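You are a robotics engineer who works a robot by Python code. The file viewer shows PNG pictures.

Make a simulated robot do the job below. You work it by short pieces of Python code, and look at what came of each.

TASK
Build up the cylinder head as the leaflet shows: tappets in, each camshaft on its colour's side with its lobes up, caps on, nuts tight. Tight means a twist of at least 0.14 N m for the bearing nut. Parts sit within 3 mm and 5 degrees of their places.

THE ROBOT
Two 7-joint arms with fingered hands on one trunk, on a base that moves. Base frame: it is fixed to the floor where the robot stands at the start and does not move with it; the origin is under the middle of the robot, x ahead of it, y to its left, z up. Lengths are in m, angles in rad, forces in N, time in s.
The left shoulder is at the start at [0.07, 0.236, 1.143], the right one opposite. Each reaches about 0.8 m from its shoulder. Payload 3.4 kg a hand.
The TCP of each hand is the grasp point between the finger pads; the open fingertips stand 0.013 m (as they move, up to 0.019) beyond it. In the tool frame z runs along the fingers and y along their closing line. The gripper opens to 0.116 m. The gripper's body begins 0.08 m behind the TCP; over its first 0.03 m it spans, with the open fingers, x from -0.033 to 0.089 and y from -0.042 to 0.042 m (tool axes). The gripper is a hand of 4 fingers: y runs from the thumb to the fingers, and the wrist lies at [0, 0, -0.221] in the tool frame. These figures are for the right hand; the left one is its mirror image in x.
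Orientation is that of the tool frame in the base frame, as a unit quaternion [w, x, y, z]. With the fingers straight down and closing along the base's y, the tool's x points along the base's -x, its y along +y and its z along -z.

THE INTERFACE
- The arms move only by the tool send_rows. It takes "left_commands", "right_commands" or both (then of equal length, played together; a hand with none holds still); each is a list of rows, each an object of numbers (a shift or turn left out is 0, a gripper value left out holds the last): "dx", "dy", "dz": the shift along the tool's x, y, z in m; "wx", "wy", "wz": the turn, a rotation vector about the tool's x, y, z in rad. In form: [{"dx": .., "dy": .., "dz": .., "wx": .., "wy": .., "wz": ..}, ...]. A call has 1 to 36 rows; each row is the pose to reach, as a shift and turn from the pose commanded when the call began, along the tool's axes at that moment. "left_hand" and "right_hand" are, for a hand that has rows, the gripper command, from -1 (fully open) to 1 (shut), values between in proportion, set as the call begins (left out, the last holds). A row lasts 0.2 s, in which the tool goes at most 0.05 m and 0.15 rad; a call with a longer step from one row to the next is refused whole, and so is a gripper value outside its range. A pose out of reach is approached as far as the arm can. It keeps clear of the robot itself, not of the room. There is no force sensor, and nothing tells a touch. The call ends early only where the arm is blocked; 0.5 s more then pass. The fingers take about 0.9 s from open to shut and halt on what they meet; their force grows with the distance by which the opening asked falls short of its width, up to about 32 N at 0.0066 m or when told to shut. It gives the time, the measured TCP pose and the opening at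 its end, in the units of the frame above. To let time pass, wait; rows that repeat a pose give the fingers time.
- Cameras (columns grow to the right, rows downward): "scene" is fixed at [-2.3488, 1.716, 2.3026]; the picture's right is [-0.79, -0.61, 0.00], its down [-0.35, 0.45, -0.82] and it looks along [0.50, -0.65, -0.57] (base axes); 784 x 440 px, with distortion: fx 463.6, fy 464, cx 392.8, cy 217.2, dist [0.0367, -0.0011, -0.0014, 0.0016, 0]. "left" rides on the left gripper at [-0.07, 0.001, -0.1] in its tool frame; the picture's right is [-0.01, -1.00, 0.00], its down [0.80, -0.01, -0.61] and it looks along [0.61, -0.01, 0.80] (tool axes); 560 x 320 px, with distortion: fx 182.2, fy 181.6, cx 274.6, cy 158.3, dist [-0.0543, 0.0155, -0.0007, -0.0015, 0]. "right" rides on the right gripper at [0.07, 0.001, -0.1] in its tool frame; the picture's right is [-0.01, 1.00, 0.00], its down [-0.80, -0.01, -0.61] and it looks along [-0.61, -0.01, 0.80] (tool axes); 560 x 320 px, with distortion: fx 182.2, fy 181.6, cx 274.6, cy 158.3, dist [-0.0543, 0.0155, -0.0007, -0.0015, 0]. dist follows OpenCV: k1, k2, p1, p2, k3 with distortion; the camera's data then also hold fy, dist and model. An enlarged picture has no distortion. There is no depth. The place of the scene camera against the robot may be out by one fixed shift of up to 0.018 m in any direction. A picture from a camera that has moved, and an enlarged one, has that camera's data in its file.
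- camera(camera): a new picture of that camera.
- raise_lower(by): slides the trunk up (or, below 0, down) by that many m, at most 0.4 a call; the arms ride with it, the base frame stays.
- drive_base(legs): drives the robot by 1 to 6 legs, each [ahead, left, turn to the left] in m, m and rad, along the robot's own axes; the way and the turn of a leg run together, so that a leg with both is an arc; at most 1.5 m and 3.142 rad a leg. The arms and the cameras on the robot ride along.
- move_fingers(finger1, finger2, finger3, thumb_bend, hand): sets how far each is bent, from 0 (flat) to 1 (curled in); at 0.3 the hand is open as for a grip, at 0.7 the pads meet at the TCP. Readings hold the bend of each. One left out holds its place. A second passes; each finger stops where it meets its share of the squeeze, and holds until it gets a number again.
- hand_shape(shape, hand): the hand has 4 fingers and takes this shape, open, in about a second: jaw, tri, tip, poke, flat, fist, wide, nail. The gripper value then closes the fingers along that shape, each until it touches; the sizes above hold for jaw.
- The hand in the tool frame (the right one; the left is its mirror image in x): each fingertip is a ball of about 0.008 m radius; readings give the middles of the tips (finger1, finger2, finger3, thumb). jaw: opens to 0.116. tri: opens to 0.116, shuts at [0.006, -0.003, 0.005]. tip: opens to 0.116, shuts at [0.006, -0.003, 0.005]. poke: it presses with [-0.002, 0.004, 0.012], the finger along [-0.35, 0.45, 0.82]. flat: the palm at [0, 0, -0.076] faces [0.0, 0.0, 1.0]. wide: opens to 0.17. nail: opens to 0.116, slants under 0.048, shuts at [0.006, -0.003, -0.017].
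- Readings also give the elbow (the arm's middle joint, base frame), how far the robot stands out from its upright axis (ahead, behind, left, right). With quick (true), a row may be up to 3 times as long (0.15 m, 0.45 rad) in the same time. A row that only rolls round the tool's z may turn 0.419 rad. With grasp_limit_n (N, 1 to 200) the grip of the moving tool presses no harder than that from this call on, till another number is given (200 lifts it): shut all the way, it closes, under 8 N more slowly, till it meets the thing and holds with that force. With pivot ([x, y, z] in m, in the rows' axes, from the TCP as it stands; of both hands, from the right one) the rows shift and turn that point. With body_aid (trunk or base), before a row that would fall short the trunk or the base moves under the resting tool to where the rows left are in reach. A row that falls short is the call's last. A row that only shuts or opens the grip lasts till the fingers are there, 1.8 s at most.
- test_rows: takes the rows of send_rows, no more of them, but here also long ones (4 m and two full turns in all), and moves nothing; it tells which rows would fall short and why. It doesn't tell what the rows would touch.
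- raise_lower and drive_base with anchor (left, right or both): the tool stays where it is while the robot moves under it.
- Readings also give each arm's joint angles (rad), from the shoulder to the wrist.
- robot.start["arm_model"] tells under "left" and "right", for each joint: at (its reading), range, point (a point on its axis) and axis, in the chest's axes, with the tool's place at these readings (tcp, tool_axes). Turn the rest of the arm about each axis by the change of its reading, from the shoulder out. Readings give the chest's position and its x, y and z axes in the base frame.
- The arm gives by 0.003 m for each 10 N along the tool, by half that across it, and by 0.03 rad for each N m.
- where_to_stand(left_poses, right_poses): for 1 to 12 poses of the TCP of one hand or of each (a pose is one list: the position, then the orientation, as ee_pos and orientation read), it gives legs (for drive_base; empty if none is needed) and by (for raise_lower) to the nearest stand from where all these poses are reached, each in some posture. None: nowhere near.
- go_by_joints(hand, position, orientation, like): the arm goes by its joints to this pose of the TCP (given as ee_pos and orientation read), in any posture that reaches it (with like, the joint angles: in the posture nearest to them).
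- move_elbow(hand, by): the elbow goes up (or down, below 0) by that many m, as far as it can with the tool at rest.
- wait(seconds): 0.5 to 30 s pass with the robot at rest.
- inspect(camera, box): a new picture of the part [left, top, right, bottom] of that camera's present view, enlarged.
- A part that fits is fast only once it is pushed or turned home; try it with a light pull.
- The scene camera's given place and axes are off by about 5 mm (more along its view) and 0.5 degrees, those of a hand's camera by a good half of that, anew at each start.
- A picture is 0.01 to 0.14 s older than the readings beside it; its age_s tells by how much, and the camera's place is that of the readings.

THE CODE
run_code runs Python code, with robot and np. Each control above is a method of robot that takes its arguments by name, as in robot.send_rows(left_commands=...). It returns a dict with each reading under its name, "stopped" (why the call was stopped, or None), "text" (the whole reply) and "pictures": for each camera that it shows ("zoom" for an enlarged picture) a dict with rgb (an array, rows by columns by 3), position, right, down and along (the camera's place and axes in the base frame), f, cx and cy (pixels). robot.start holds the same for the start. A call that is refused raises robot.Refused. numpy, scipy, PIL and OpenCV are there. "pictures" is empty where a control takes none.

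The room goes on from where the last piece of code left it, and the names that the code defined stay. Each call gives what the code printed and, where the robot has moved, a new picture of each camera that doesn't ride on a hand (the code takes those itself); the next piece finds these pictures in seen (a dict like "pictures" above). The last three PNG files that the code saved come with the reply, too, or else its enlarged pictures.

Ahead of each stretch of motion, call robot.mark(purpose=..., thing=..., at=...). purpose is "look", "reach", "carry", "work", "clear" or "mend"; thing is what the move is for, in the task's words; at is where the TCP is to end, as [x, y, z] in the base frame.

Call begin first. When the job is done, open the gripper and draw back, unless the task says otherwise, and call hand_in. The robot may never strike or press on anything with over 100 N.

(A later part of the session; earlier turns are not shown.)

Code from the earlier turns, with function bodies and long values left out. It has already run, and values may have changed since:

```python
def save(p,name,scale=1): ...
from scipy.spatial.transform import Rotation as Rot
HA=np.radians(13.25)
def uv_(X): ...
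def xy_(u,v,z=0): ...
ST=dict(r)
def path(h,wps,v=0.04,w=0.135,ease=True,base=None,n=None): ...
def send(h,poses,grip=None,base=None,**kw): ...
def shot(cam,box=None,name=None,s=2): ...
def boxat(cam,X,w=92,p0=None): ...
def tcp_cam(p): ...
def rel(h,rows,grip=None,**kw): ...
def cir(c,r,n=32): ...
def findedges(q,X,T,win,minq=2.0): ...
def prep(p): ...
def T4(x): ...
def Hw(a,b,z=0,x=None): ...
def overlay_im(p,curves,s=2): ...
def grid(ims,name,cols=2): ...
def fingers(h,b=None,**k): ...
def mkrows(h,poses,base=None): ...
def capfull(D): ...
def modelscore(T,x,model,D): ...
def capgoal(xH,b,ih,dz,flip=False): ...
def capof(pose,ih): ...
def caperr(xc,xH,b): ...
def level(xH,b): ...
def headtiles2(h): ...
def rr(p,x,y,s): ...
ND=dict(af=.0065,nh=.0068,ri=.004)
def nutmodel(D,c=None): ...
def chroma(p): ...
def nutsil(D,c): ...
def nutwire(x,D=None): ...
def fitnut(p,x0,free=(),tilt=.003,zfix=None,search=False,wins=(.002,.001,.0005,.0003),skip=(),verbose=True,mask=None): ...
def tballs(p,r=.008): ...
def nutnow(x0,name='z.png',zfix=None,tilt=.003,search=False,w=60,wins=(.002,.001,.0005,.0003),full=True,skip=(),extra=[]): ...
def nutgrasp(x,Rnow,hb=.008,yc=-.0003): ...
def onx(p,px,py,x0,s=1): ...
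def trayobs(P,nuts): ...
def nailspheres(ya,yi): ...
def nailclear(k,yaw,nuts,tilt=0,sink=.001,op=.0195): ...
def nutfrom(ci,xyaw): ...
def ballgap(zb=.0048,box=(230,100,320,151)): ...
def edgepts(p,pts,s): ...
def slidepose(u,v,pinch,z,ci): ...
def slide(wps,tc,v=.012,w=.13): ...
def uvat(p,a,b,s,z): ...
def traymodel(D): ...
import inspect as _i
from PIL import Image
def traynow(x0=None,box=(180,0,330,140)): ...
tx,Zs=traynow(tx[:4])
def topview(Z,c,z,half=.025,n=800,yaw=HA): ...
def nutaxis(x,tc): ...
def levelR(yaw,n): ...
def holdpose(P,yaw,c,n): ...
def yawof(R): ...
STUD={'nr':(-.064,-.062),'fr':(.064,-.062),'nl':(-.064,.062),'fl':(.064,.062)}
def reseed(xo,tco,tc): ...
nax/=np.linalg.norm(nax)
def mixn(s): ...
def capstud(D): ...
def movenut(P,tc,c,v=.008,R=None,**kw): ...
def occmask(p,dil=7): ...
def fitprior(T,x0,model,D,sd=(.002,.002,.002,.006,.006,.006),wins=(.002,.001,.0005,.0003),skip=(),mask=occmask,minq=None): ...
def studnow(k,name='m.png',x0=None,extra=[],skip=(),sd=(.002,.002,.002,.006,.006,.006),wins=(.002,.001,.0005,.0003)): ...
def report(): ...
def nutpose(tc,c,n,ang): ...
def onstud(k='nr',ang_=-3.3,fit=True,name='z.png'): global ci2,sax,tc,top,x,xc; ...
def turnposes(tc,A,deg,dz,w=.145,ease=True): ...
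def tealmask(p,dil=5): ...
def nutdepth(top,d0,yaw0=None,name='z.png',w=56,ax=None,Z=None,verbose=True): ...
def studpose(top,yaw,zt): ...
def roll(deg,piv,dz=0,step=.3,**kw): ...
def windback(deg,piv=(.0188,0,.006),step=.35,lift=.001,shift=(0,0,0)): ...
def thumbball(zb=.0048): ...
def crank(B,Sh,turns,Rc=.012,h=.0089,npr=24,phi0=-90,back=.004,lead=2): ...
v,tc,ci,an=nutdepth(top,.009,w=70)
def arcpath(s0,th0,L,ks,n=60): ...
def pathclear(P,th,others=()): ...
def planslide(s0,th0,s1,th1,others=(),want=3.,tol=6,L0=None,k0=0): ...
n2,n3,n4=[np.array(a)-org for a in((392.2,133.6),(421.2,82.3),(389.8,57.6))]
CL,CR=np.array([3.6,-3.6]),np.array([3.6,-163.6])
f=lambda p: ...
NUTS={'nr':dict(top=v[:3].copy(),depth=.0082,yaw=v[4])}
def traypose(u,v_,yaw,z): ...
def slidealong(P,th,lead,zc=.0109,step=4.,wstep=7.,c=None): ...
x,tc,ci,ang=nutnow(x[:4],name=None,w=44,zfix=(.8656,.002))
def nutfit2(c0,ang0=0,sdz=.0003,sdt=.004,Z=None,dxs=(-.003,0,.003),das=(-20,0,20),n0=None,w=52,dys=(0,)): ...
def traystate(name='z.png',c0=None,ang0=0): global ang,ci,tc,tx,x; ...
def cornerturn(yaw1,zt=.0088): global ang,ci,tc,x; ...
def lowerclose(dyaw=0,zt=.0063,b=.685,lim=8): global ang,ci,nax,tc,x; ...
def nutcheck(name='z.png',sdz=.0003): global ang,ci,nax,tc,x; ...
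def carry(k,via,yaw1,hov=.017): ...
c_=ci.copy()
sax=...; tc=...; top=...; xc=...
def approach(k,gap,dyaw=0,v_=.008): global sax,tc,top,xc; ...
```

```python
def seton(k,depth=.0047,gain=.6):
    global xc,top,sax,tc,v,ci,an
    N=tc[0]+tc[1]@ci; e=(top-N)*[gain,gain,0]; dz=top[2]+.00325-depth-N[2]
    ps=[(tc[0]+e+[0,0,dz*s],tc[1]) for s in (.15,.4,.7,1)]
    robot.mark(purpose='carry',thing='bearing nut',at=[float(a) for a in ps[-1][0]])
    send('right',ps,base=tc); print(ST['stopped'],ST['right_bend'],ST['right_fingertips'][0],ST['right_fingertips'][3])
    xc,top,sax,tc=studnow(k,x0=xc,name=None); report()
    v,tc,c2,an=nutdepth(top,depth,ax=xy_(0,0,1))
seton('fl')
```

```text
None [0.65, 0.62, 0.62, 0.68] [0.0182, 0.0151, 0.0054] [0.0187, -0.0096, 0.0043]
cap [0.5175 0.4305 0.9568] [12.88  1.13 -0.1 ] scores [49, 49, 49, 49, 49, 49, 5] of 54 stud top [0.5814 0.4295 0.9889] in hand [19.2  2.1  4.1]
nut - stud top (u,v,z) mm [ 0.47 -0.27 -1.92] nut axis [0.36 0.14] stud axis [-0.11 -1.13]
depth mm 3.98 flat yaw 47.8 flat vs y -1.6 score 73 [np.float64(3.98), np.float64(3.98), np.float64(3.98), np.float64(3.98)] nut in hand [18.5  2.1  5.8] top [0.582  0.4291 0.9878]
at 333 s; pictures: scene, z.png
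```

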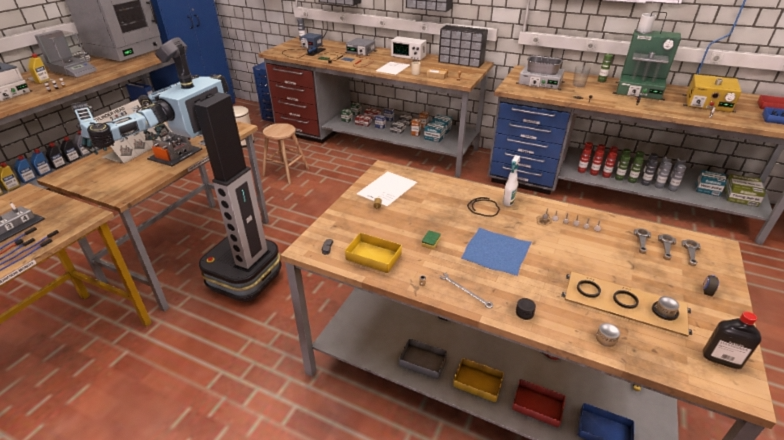

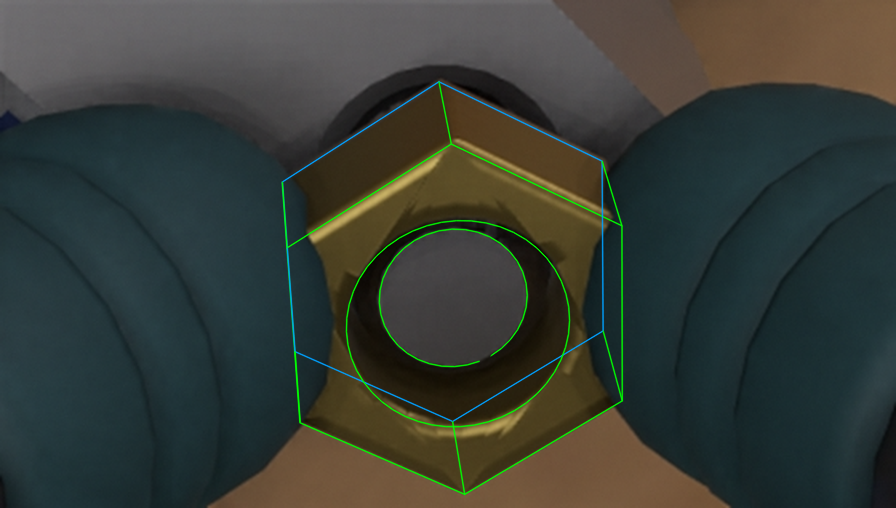

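```python
def startturn(k,deg=325,dz=-.0011):
    global xc,top,sax,tc,v,ci,an
    A=tc[0]+tc[1]@ci; n=34; wt=np.ones(n); wt[0]=.5; wt[-1]=.4; ps=[]
    for s in np.cumsum(wt)/wt.sum():
        Q=Rot.from_euler('z',-np.radians(deg)*s).as_matrix(); ps.append((A+Q@(tc[0]-A)+[0,0,dz*(.7*min(1,s*6)+.3*s)],Q@tc[1]))
    t=robot.test_rows(right_commands=mkrows('right',ps,tc))['text']
    if not t.startswith('every'): print(t); return False
    robot.mark(purpose='work',thing='bearing nut',at=[float(a) for a in ps[-1][0]])
    send('right',ps,base=tc,quick=True); print(ST['stopped'],ST['right_joint angles'],ST['right_bend'],ST['right_fingertips'][0],ST['right_fingertips'][3])
    xc,top,sax,tc=studnow(k,x0=xc,name=None); report()
    v,tc,c2,an=nutdepth(top,.006,ax=xy_(0,0,1)); return True
startturn('fl')
```

```text
None [1.15, 0.265, -1.295, 1.222, -1.951, 1.527, 2.632] [0.65, 0.62, 0.62, 0.68] [0.0182, 0.0151, 0.0054] [0.0185, -0.0102, 0.0045]
cap [0.5169 0.4294 0.9553] [12.84  1.43  0.11] scores [40, 40, 40, 25, 25, 25, 3] of 50 stud top [0.581  0.4281 0.9872] in hand [19.1  1.9  3.3]
nut - stud top (u,v,z) mm [ 0.41  0.37 -2.67] nut axis [0.23 0.56] stud axis [ 0.1  -1.43]
depth mm 5.47 flat yaw 27.0 flat vs y -6.0 score 70 [np.float64(5.47), np.float64(5.47), np.float64(5.47), np.float64(5.47)] nut in hand [18.5  1.7  6.5] top [0.5815 0.4281 0.9862]
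at 340 s; pictures: scene, z.png
```

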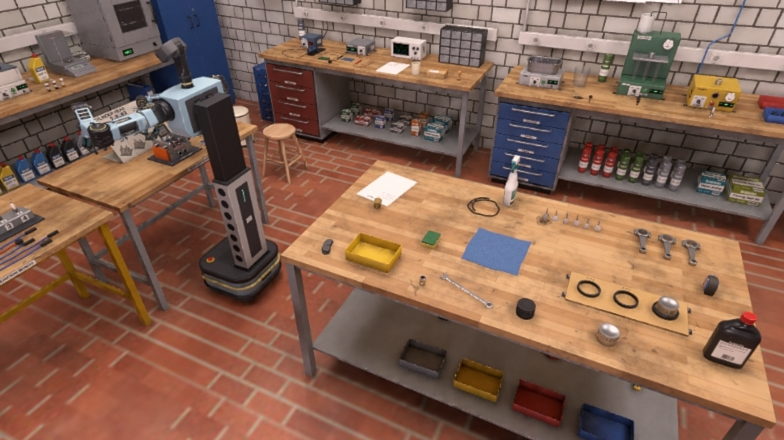

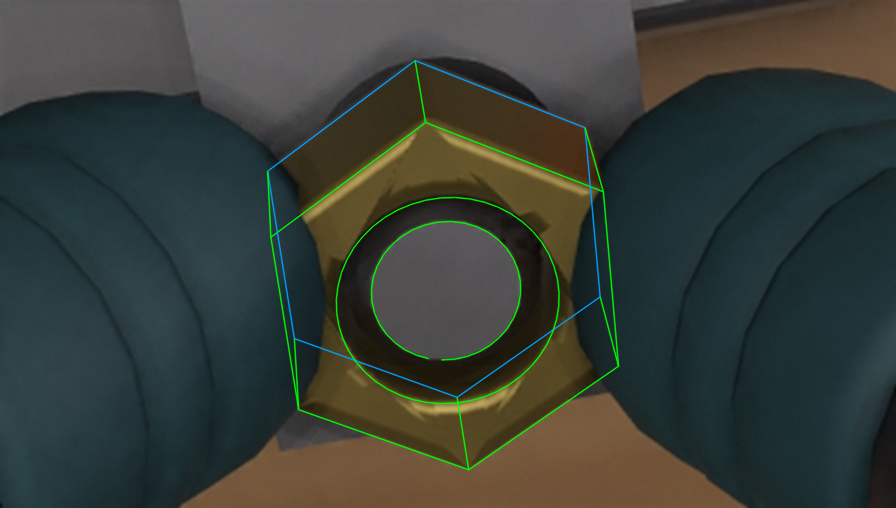

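```python
src=_i.getsource(nutdepth).replace("(v[:3]-top)/[.001,.001,.0003]","(v[:3]-top)/[.002,.002,.0015]").replace("xy_(np.radians(-.6),np.radians(1.0),1)","xy_(np.radians(-.2),np.radians(.2),1)"); exec(src)
def topnow(d0,yaw0=None,name='z.png',guess=None):
    "stud top and nut from the hand camera, starting from where the stud should be in the hand"
    global v,tc,ci,an
    tc=tcp_cam(shot('right')); g=tc[0]+tc[1]@(np.array([.0186,0,.004]) if guess is None else guess); best=None
    for d in ((0,0,0),(.002,0,0),(-.002,0,0),(0,.002,0),(0,-.002,0)):
        t0=g+tc[1]@np.array(d); Z=shot('right',boxat('right',g-[0,0,.003],w=62)) if best is None else Z
        try: r=nutdepth(t0,d0,yaw0,name=None,Z=Z,verbose=False)
        except Exception as e: continue
        xn=np.r_[r[0][:3]-[0,0,r[0][3]],r[0][4]]; q=prep(chroma(Z)); R,t=T4(xn); M=nutsil(ND,R.T@(q['position']-t)); X=np.vstack([a[0] for a in M.values()])@R.T+t; T=np.vstack([a[1] for a in M.values()])@R.T
        sc=len(findedges(q,X,T,.00015,minq=5))
        if best is None or sc>best[0]: best=(sc,r)
        if sc>50: break
    v,tc,ci,an=nutdepth(best[1][0][:3],best[1][0][3],best[1][0][4],name=name,Z=Z); Sh=tc[1].T@(v[:3]-tc[0]); print('stud top in hand',np.round(Sh*1000,1)); return Sh
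def rewind(zt=.0037,q7=-2.9,lift=.0012):
    "open, wind back to square with the flats, upright and centred"
    robot.mark(purpose='reach',thing='bearing nut',at=[float(a) for a in tc[0]])
    Sh=tc[1].T@(v[:3]-tc[0]); fingers('right',finger1=.625,thumb_bend=.625); topnow(v[3],v[4],name='a.png',guess=Sh)
    y0=np.degrees(yawof(tc[1])-HA); room=np.degrees(ST['right_joint angles'][6]-q7); deg=-an+60*np.floor((room+an)/60); T0=v[:3].copy(); Sh=tc[1].T@(T0-tc[0]); n0=tc[1].T@[0,0,1.]
    n=int(np.ceil(np.radians(deg)/.35+1.1)); wt=np.ones(n); wt[0]=.5; wt[-1]=.4; ps=[]
    for s in np.cumsum(wt)/wt.sum():
        k=min(1,3*s); nn=n0*(1-k)+np.array([0,0,-1.])*k; R=levelR(HA+np.radians(y0+deg*s),nn/np.linalg.norm(nn)); c=Sh*(1-k)+np.array([.0186,0,zt])*k+[0,0,lift*min(1,5*s,4*(1-s))]; ps.append((T0-R@c,R))
    send('right',ps,base=tc,quick=True); print('back',round(deg),ST['stopped'],ST['right_joint angles'],ST['time_s'])
    return topnow(v[3],v[4])
Sh=rewind()
```

```text
right [0.62, 0.62, 0.62, 0.61] [[0.0186, 0.0188, 0.0045], [-0.0195, 0.0237, -0.0176], [-0.0192, -0.0252, -0.0165], [0.0187, -0.0203, 0.0042]] 0.0241 341.0
depth mm 5.44 flat yaw 26.5 flat vs y -5.4 score 87 [np.float64(5.44), np.float64(5.44), np.float64(5.44)] nut in hand [18.   1.1  6.5] top [0.5825 0.4285 0.9868]
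stud top in hand [18.1  1.3  4.3]
back 305 None [1.381, 0.316, -1.66, 1.304, -1.71, 1.374, -2.594] 345.1
depth mm 5.62 flat yaw 26.6 flat vs y -0.1 score 86 [np.float64(5.62), np.float64(5.62), np.float64(5.62)] nut in hand [20.1  0.8  4.7] top [0.5826 0.4287 0.988 ]
stud top in hand [20.1  0.8  2.3]
at 345 s; pictures: scene, a.png, z.png
```

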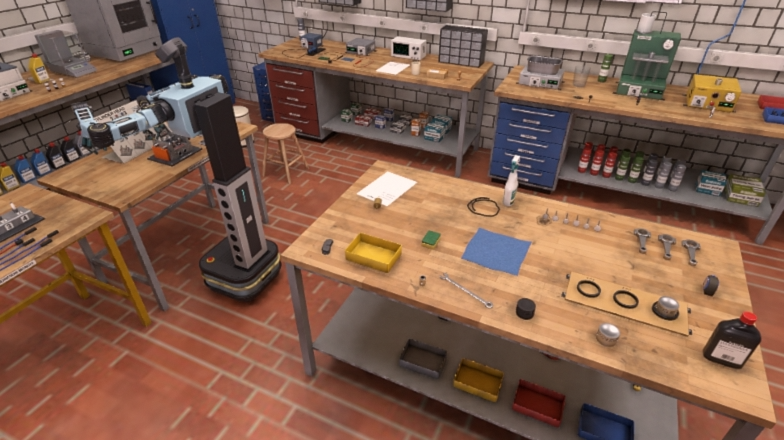

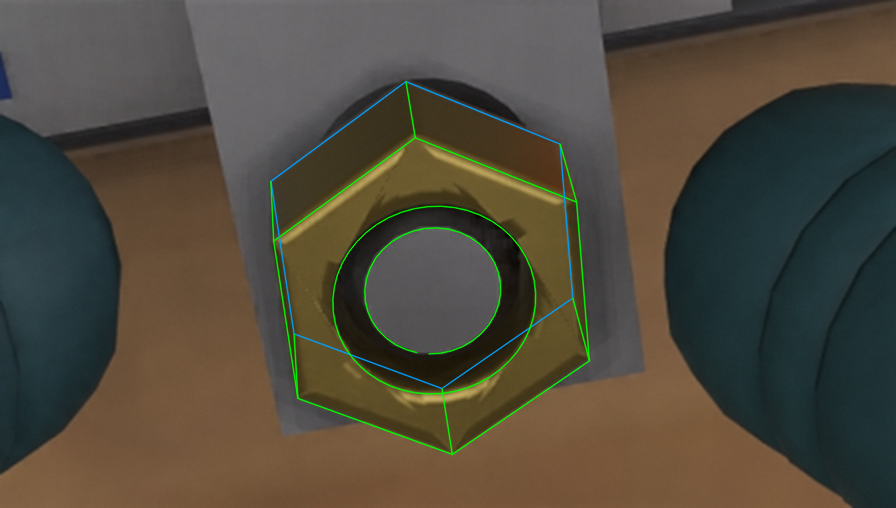

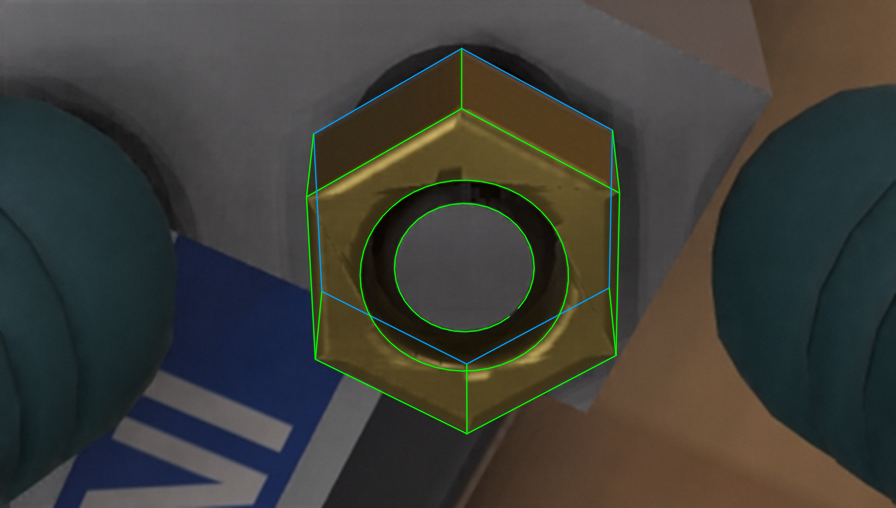

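```python
def stroke(Sh,zt=.0034,q7=2.9,b=.685,deg=None,dz=0,gain=.75):
    d=(Sh-[.0186,0,zt])*gain; robot.mark(purpose='work',thing='bearing nut',at=[float(a) for a in tc[0]])
    if np.abs(d).max()>.0005: rel('right',[(*d,0,0,0)])
    d0=v[3]; fingers('right',finger1=b,thumb_bend=b); g=ballgap(); Sh=topnow(v[3],v[4],name='a.png')
    if not(g[1,1]-g[0,1]>8 and Sh[2]<zt+.0025): print('pinch not right'); return None
    deg=deg or np.degrees(q7-ST['right_joint angles'][6]); y0=v[4]
    roll(deg,[Sh[0],Sh[1],.005],step=.19,quick=True,dz=dz); print('turned',round(deg),ST['stopped'],ST['right_joint angles'][6],ST['right_bend'],ST['time_s']); ballgap()
    return topnow(d0+deg/360*.00125)
Sh=stroke(Sh)
```

```text
right [0.65, 0.62, 0.62, 0.68] [[0.0201, 0.0142, 0.0048], [-0.0195, 0.0237, -0.0176], [-0.0192, -0.0252, -0.0165], [0.019, -0.0118, 0.0051]] 0.0103 347.0
pads: thumb edge [18.9 -3.2] finger edge [18.2  6.7] gap 10.0 mid y 1.7
depth mm 5.42 flat yaw 26.8 flat vs y -0.3 score 71 [np.float64(5.42), np.float64(5.42), np.float64(5.42)] nut in hand [18.6  1.4  6.3] top [0.5822 0.4291 0.9867]
stud top in hand [18.7  1.4  4.1]
turned 315 None 2.819 [0.66, 0.62, 0.62, 0.69] 353.8
pads: thumb edge [17.8 -4.1] finger edge [18.8  5.7] gap 9.8 mid y 0.8
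depth mm 10.26 flat yaw 19.7 flat vs y -8.1 score 48 [np.float64(10.26), np.float64(10.26), np.float64(10.26)] nut in hand [19.8  0.4  8.8] top [0.5822 0.4286 0.991 ]
stud top in hand [19.8  0.4  1.8]
at 354 s; pictures: scene, a.png, z.png
```

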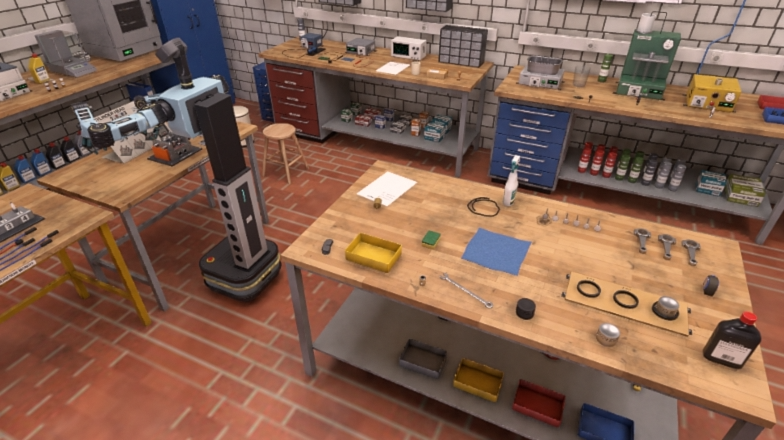

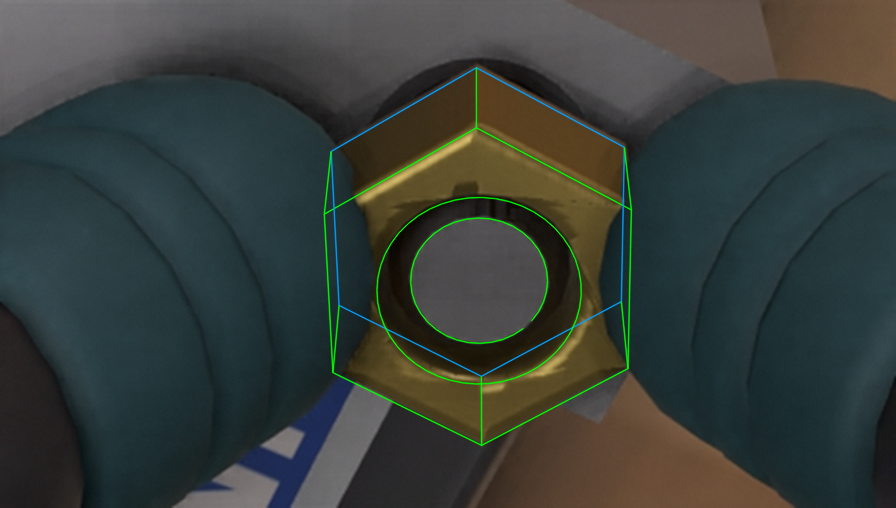

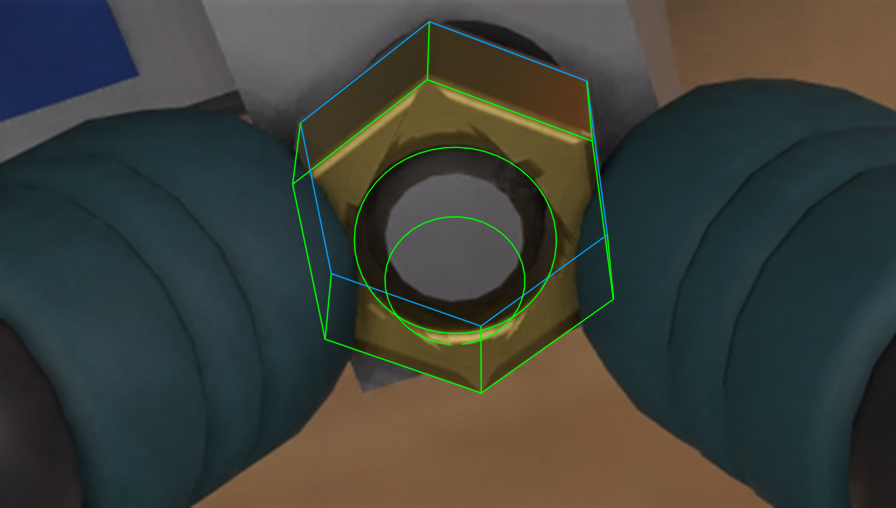

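```python
def topnow(d0,yaw0=None,name='z.png',guess=None,dd=.0012):
    global v,tc,ci,an
    tc=tcp_cam(shot('right')); g=tc[0]+tc[1]@(np.array([.0186,0,.004]) if guess is None else guess); Z=shot('right',boxat('right',g-[0,0,.003],w=62)); q=prep(chroma(Z)); q0=prep(Z); best=None
    for d in ((0,0,0),(.002,0,0),(-.002,0,0),(0,.002,0),(0,-.002,0)):
        try: r=nutdepth(g+tc[1]@np.array(d),d0,yaw0,name=None,Z=Z,verbose=False)
        except Exception as e: continue
        w=r[0]; R,t=T4(np.r_[w[:3]-[0,0,w[3]],w[4]]); M=nutsil(ND,R.T@(q['position']-t)); X=np.vstack([a[0] for a in M.values()])@R.T+t; T=np.vstack([a[1] for a in M.values()])@R.T; C,CT=cir(w[:3],.00297,36)
        sc=len(findedges(q,X,T,.00015,minq=5))+len(findedges(q0,C,CT,.00015,minq=1.))-30*(abs(w[3]-d0)>dd)
        if best is None or sc>best[0]: best=(sc,r)
        if sc>68: break
    v,tc,ci,an=nutdepth(best[1][0][:3],best[1][0][3],best[1][0][4],name=name,Z=Z); Sh=tc[1].T@(v[:3]-tc[0]); print('stud top in hand',np.round(Sh*1000,1)); return Sh
Sh=topnow(.0065)
```

```text
depth mm 6.12 flat yaw 19.8 flat vs y -8.2 score 73 [np.float64(6.12), np.float64(6.12), np.float64(6.12)] nut in hand [19.9  0.3  8.6] top [0.5821 0.4286 0.9871]
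stud top in hand [19.9  0.3  5.8]
at 354 s; pictures: z.png
```

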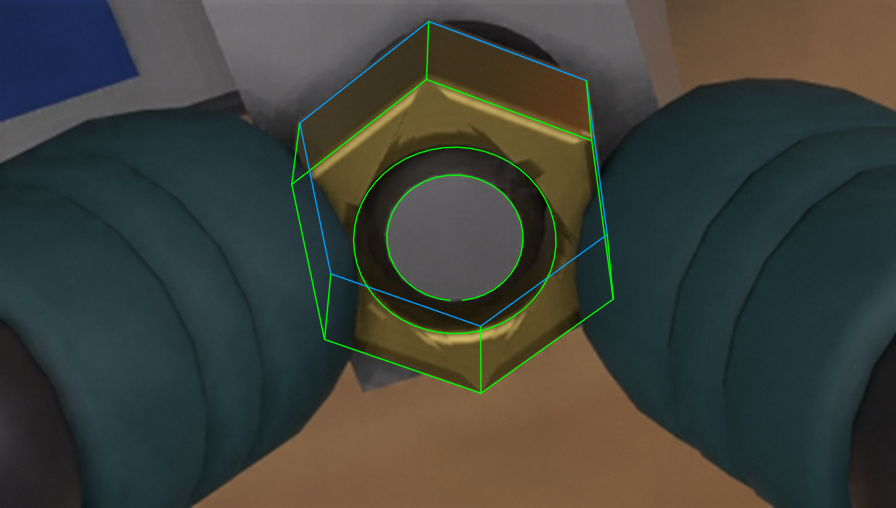

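```python
robot.mark(purpose='clear',thing='bearing nut',at=[float(a) for a in tc[0]])
fingers('right',finger1=.625,thumb_bend=.625); Sh=topnow(.0063,v[4],guess=Sh)
xc,top,sax,tc=studnow('fl',x0=xc,name='m.png')
```

```text
right [0.62, 0.62, 0.62, 0.62] [[0.0193, 0.0191, 0.0049], [-0.0195, 0.0237, -0.0176], [-0.0192, -0.0252, -0.0165], [0.0174, -0.0201, 0.0052]] 0.025 355.0
depth mm 6.1 flat yaw 19.9 flat vs y -8.3 score 88 [np.float64(6.1), np.float64(6.1), np.float64(6.1)] nut in hand [20.2 -0.7  8. ] top [0.5826 0.4282 0.9871]
stud top in hand [20.2 -0.7  5.2]
cap [0.5177 0.43   0.9567] [12.79  1.71  0.33] scores [45, 45, 45, 44, 44, 43, 43] of 56 stud top [0.5819 0.4285 0.9883] in hand [21.  -0.6  3.9]
at 355 s; pictures: scene, z.png, m.png
```

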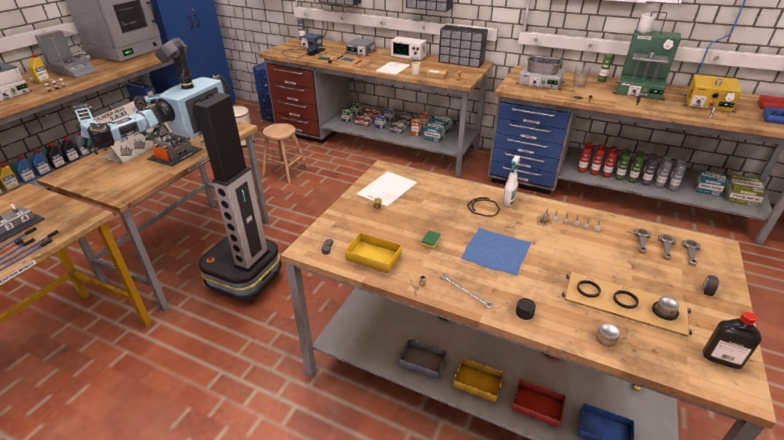

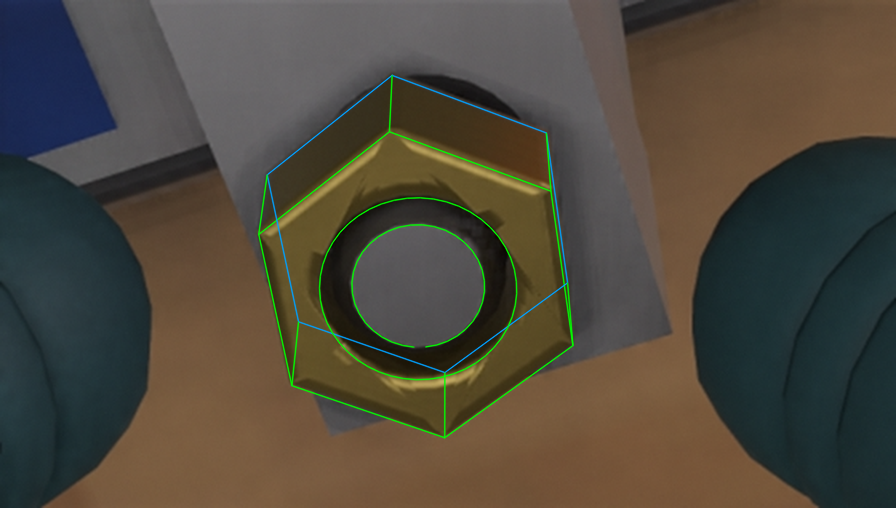

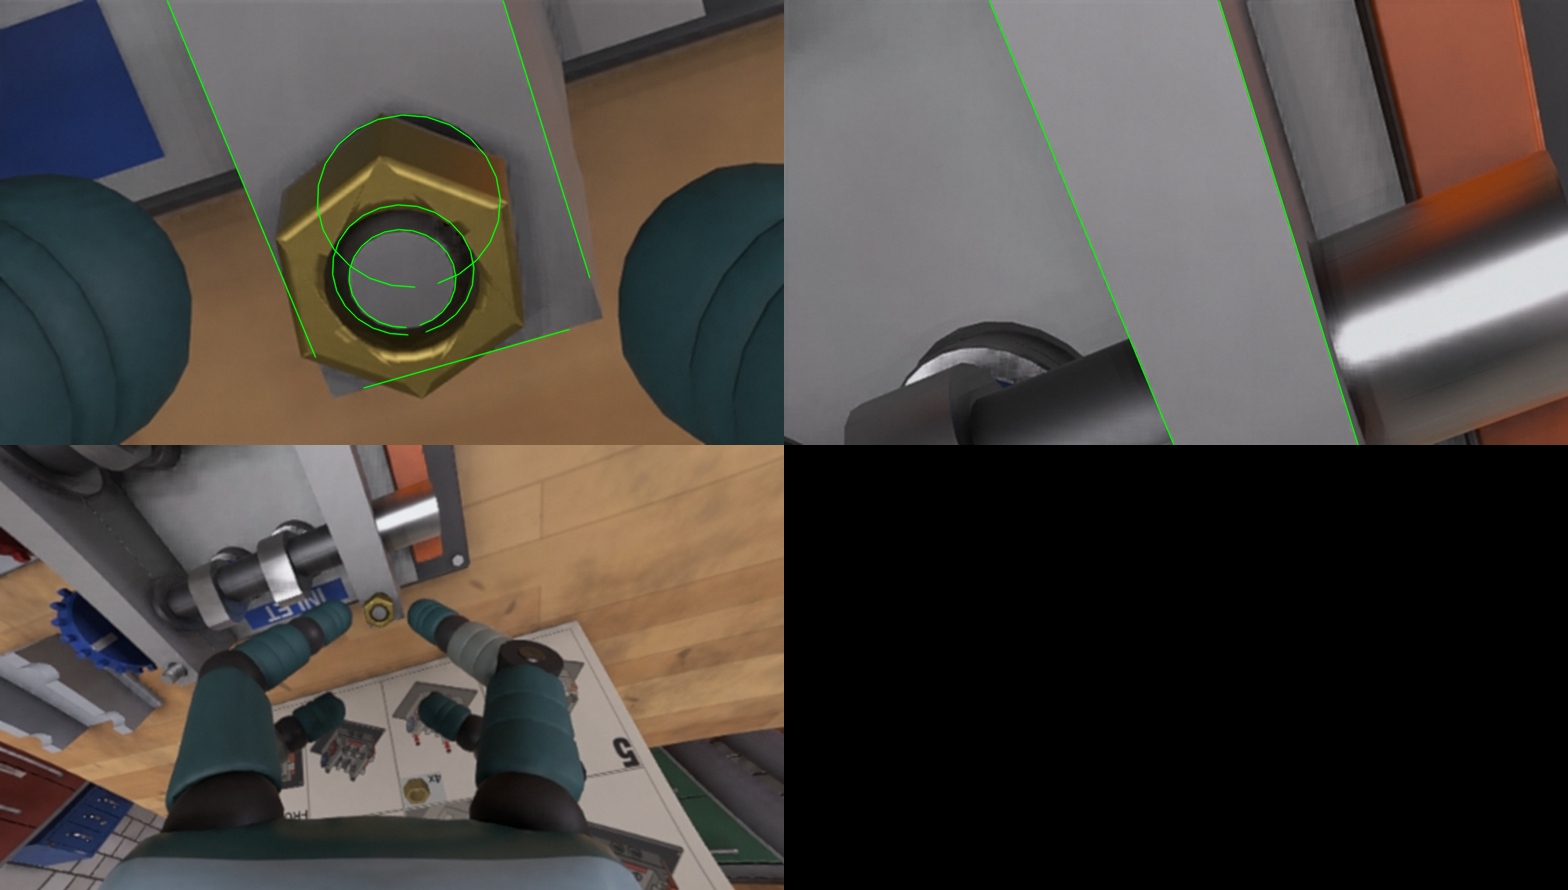

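```python
NUTS['fl']=dict(top=v[:3].copy(),depth=.0061,yaw=v[4])
def gonut(via,u_,v_,yaw,flats):
    global x,tc,ci,ang
    tc=tcp_cam(shot('right')); y0=np.degrees(yawof(tc[1])-HA); y0=yaw-(yaw-y0)%360; pts=[np.array(p) for p in via]+[np.array([u_,v_,.899])]
    L=np.cumsum(np.linalg.norm(np.diff(np.array([uv_(tc[0])]+pts),axis=0),axis=1)); L/=L[-1]
    wps=[(tc[0]+[0,0,.02],tc[1])]+[traypose(p[0],p[1],y0+(yaw-y0)*s,p[2]) for p,s in zip(pts,L)]
    ps=path('right',wps,v=.04,w=.145,base=tc); t=robot.test_rows(right_commands=mkrows('right',ps,tc))['text']; print(len(ps),round(y0),t[:200])
    if not t.startswith('every'): return False
    robot.mark(purpose='reach',thing='bearing nut',at=[float(a) for a in wps[-1][0]])
    send('right',ps,base=tc); print(ST['stopped'],ST['right_joint angles'])
    tc=tcp_cam(shot('right')); c0=tc[1].T@(xy_(u_,v_,.8692)-tc[0]); a0=(yaw-90-flats+30)%60-30
    x,tc,ci,ang,_,Z=nutfit2(c0,a0,sdz=.003,dxs=(-.003,0,.003),dys=(-.003,0,.003),das=(0,)); ballgap(box=(215,95,335,163))
    grid([overlay_im(Z,nutwire(x),1.4),np.array(Image.fromarray(shot('right',(150,30,400,173))['rgb']).resize((784,448),Image.LANCZOS))],'z.png'); return True
gonut([(.53,.36,1.035),(.43,.22,1.02),(.395,.1,.95)],.3898,.0576,67.6,37.6)
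```

```text
14 -18 every row is in reach
right fingertips at the last pose, as now bent (base frame): [[0.346, 0.147, 0.893], [0.347, 0.186, 0.915], [0.395, 0.178, 0.915], [0.384, 0.142, 0.893]]
None [0.724, 1.52, -1.408, 2.007, -1.941, 0.976, 0.995]
nut in hand [19.4 -1.8 29.2] lean [-0.5 -0.2] flat vs y 0.0 scores [59, 26, 22, 19]
pads: thumb edge [ 18.4 -11.9] finger edge [18.7 11.9] gap 23.8 mid y -0.0
at 359 s; pictures: scene, z.png
```

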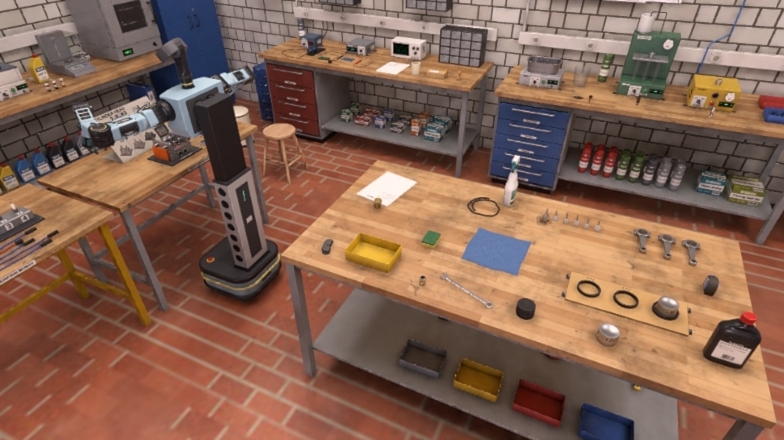

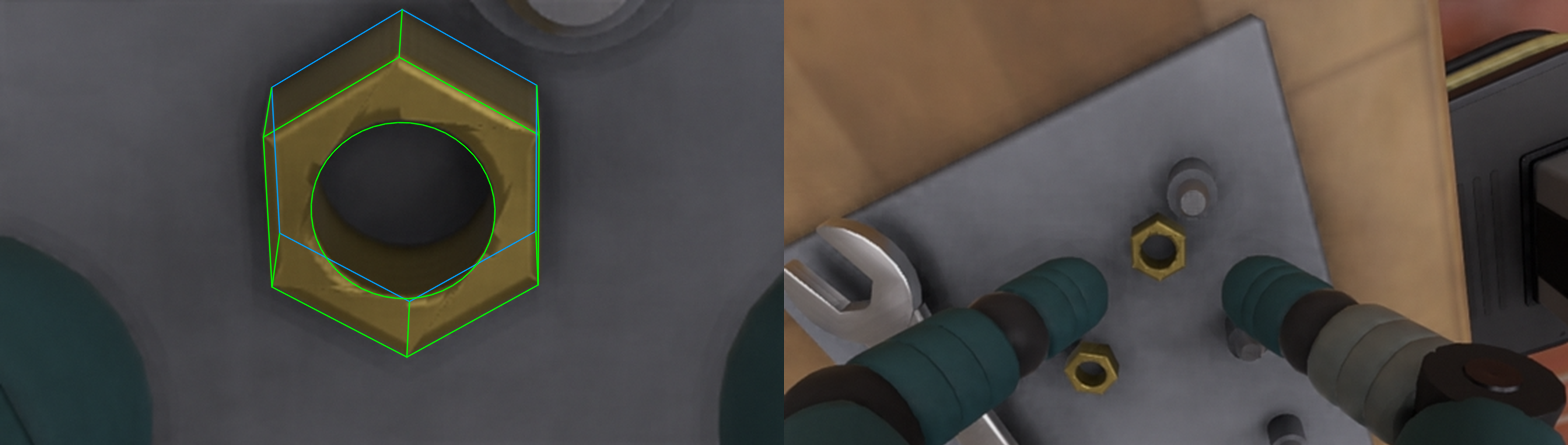

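```python
SPV=[shot('right',(130,85,224,139)),shot('right',(120,70,260,150))]; save(SPV[0],'s.png',2)
def downnut(zt=.0112,gain=.7):
    global x,tc,ci,ang
    d=(ci-[.0186,0,zt])*[gain,gain,1]; robot.mark(purpose='reach',thing='bearing nut',at=[float(a) for a in tc[0]+tc[1]@d])
    rel('right',[(d[0],d[1],d[2]*.35,0,0,0),(d[0],d[1],d[2]*.7,0,0,0),(d[0],d[1],d[2]*.92,0,0,0),(*d,0,0,0)])
    x,tc,ci,ang,_,Z=nutfit2(np.array([.0186,0,zt]),ang,sdz=.003,dxs=(-.002,0,.002),dys=(-.002,0,.002),das=(0,))
downnut()
SPV.append(shot('right',(100,95,210,158)))
```

```text
nut in hand [18.8  0.4 11.4] lean [-0.4 -0.3] flat vs y -0.1 scores [50, 50, 50, 50]
at 360 s; pictures: scene, s.png
```

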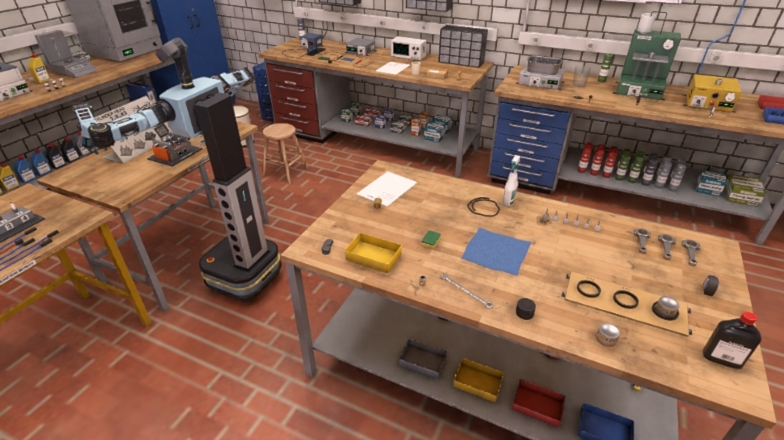

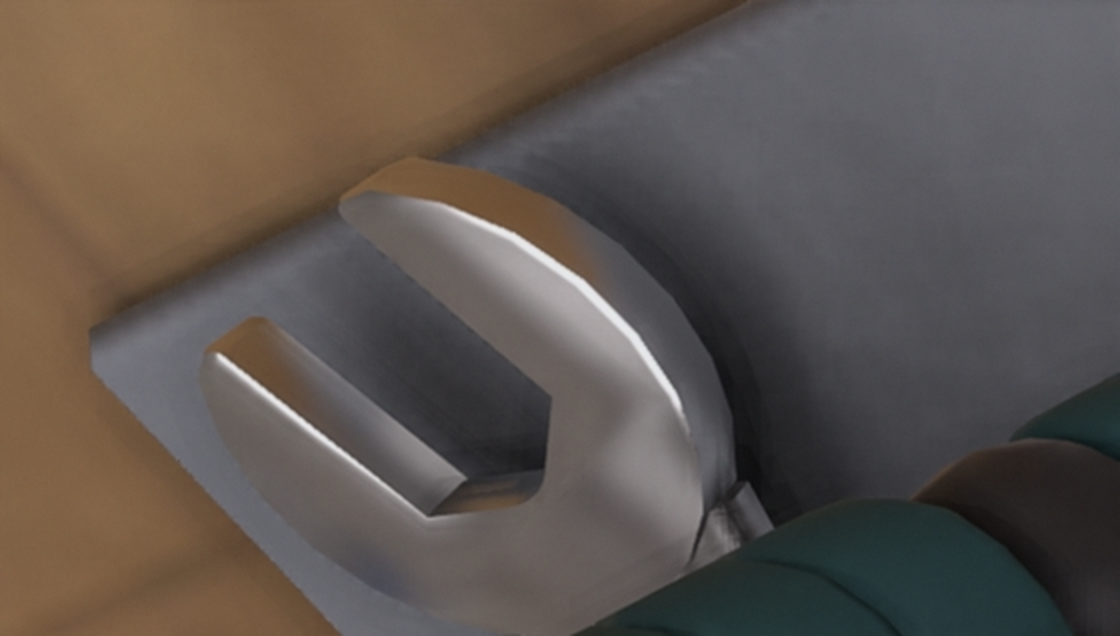

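```python
zopen=ci[2]
fingers('right',finger1=.673,thumb_bend=.673); ballgap()
nt=traystate(name=None,c0=np.array([.0186,0,zopen]))
def steer(P,th,k,lead,ld=0,**kw):
    "follow the first k points; the hand's heading blends from the present one to the path's, plus ld degrees at the end"
    h0=yawof(tc[1])-tx[3]-np.radians(lead); h0=th[0]+(h0-th[0]+np.pi)%(2*np.pi)-np.pi; s=np.linspace(0,1,k); th2=th[:k]+(h0-th[0])*(1-s)**2+np.radians(ld)*s
    slidealong(P[:k],th2,lead,step=3.,wstep=6,**kw); print('aim',np.round(P[k-1],1),round(np.degrees(th[k-1])),ST['right_bend'],ST['stopped'])
P,th=planslide(nt,157.6,CR,256,[n3],want=3.)
print(np.round(np.c_[P,np.degrees(th)][::5],1))
steer(P,th,20,-90,ld=5,zc=ci[2]-(zopen-.0109))
nt=traystate()
```

```text
right [0.66, 0.62, 0.62, 0.67] [[0.0188, 0.0136, 0.0051], [-0.0195, 0.0237, -0.0176], [-0.0192, -0.0252, -0.0165], [0.0188, -0.012, 0.005]] 0.0116 360.9
pads: thumb edge [18.5 -4.7] finger edge [18.6  6. ] gap 10.7 mid y 0.7
nut in hand [18.9  0.5 11.5] lean [-0.4 -0.2] flat vs y 0.2 scores [46, 45, 18, 14]
nut in tray [  36.3 -131.9   -2.7] hand yaw 67.9 scores [146, 127, 73, 56, 44] of 185
L 60 end [   3.6 -163.6] 257 min R 14 clear 2.8 2.8 edge 4.7 heading range [156. 265.]
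[[  36.3 -131.9  157.6]
 [  31.8 -129.9  156.9]
 [  27.1 -128.3  165.2]
 [  22.1 -127.6  180.3]
 [  17.2 -128.4  199.2]
 [  12.9 -130.8  219. ]
 [   9.6 -134.5  236.5]
 [   7.4 -139.   250.6]
 [   6.2 -143.8  260.1]
 [   5.5 -148.8  264.8]
 [   5.1 -153.8  264.7]
 [   4.5 -158.7  261.5]
 [   3.6 -163.6  256.6]]
aim [  18.2 -128.1] 195 [0.67, 0.62, 0.62, 0.66] None
nut in hand [18.8 -0.3 10.9] lean [ 0.  -0.3] flat vs y 5.3 scores [37, 36, 18, 18]
nut in tray [  18.6 -128.4   -1.5] hand yaw 109.9 scores [140, 138, 134, 71, 57] of 168
at 364 s; pictures: scene, z.png
```

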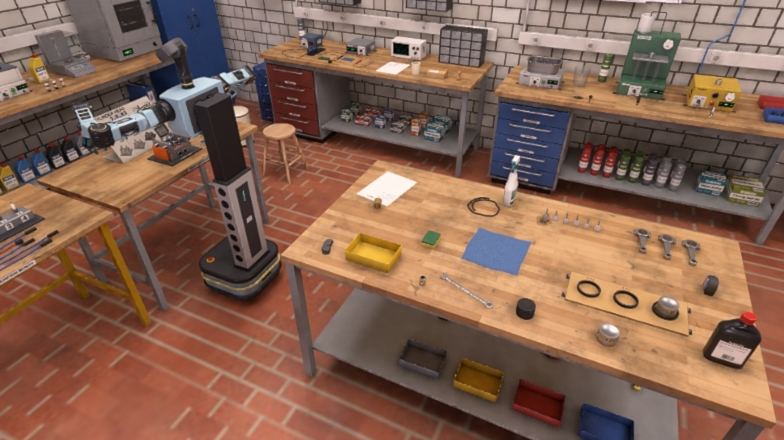

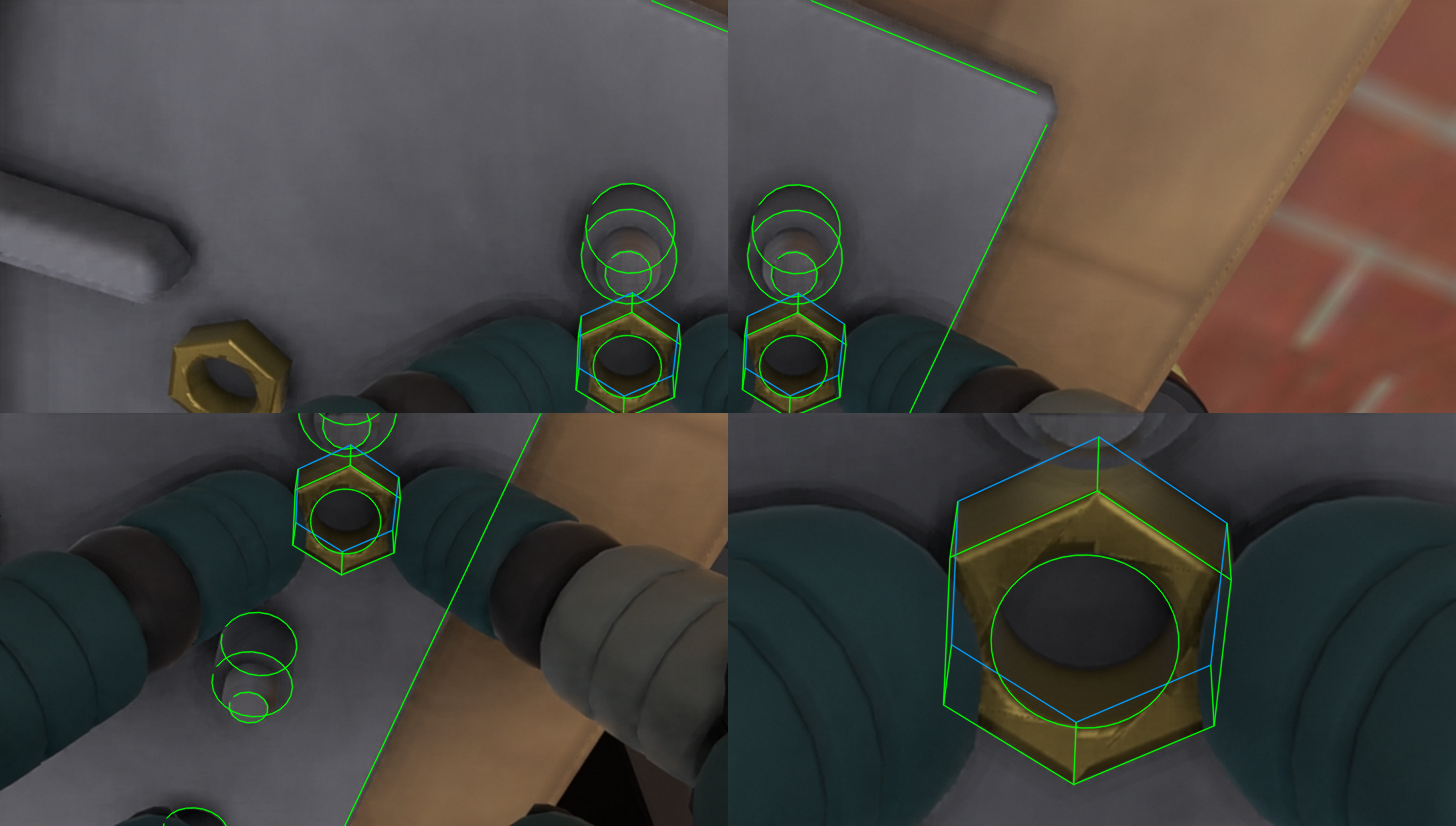

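```python
P2=P[19:].copy(); P2+=(nt-P2[0])*np.linspace(1,-1,len(P2)).clip(0,1)[:,None]; t2=th[19:]
steer(P2,t2,24,-90,ld=5,zc=ci[2]); nt=traystate()
```

```text
aim [   5.9 -145.8] 263 [0.67, 0.62, 0.62, 0.65] None
nut in hand [18.4 -1.1 10.8] lean [0.3 0. ] flat vs y -0.1 scores [47, 46, 18, 18]
nut in tray [   4.1 -147.2   -1.5] hand yaw 177.9 scores [138, 136, 85, 73, 38] of 165
at 367 s; pictures: scene, z.png
```

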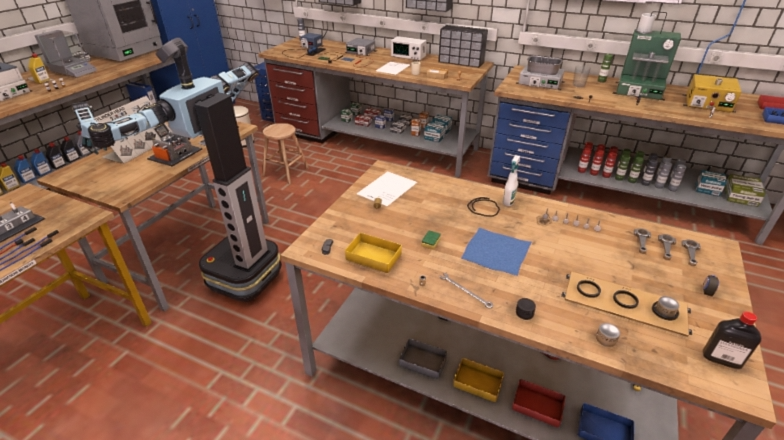

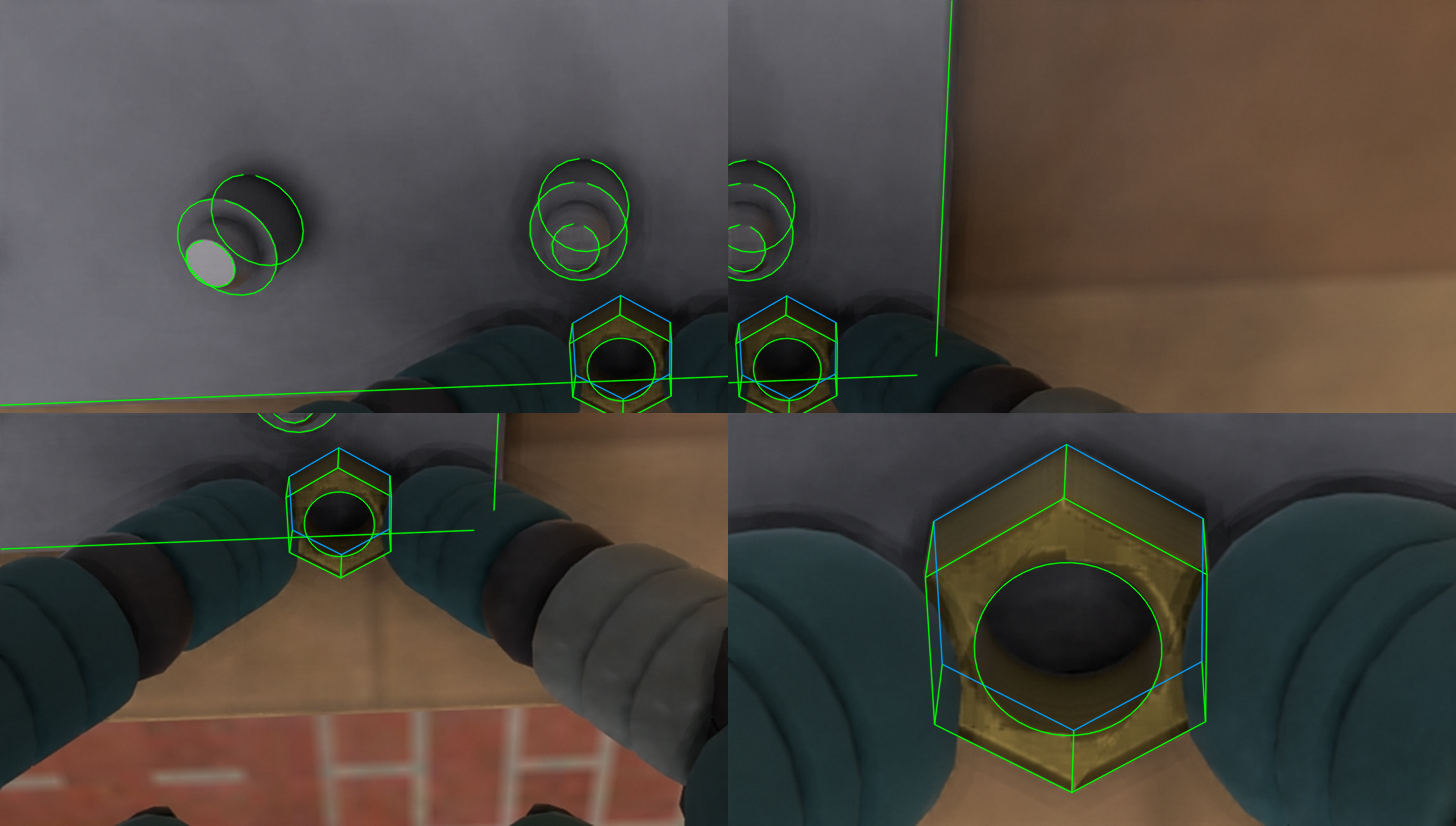

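```python
s=np.linspace(0,1,30); P=nt+s[:,None]*(np.array([3.9,-158.5])-nt); th2=np.radians(np.interp(s,[0,.5,1],[267.9,269,266]))
slidealong(P,th2,-90,zc=ci[2]+.0008,step=3.,wstep=6,c=np.array([.0185,ci[1],0])); print(ST['right_bend'],ST['right_fingertips'])
x,tc,ci,ang,_,Z=nutfit2(np.array([.0186,-.0005,.0107]),0,sdz=.003)
nt=traystate(name=None,c0=ci)
Z=shot('right',(200,60,360,151)); Image.fromarray(topview(Z,x[:3],x[2],half=.035,n=910)).save('t.png')
```

```text
[0.66, 0.62, 0.62, 0.66] [[0.0191, 0.0133, 0.0049], [-0.0195, 0.0237, -0.0176], [-0.0192, -0.0252, -0.0165], [0.0193, -0.0127, 0.0038]]
nut in hand [19.2 -0.1 11.6] lean [ 0.6 -0. ] flat vs y 0.5 scores [47, 46, 46, 12]
nut in hand [19.2 -0.1 11.7] lean [ 0.5 -0.1] flat vs y 0.5 scores [45, 44, 17, 16]
nut in tray [   4.7 -159.6   -1.2] hand yaw 175.9 scores [112, 111, 110, 46, 39] of 133
at 368 s; pictures: scene, t.png
```

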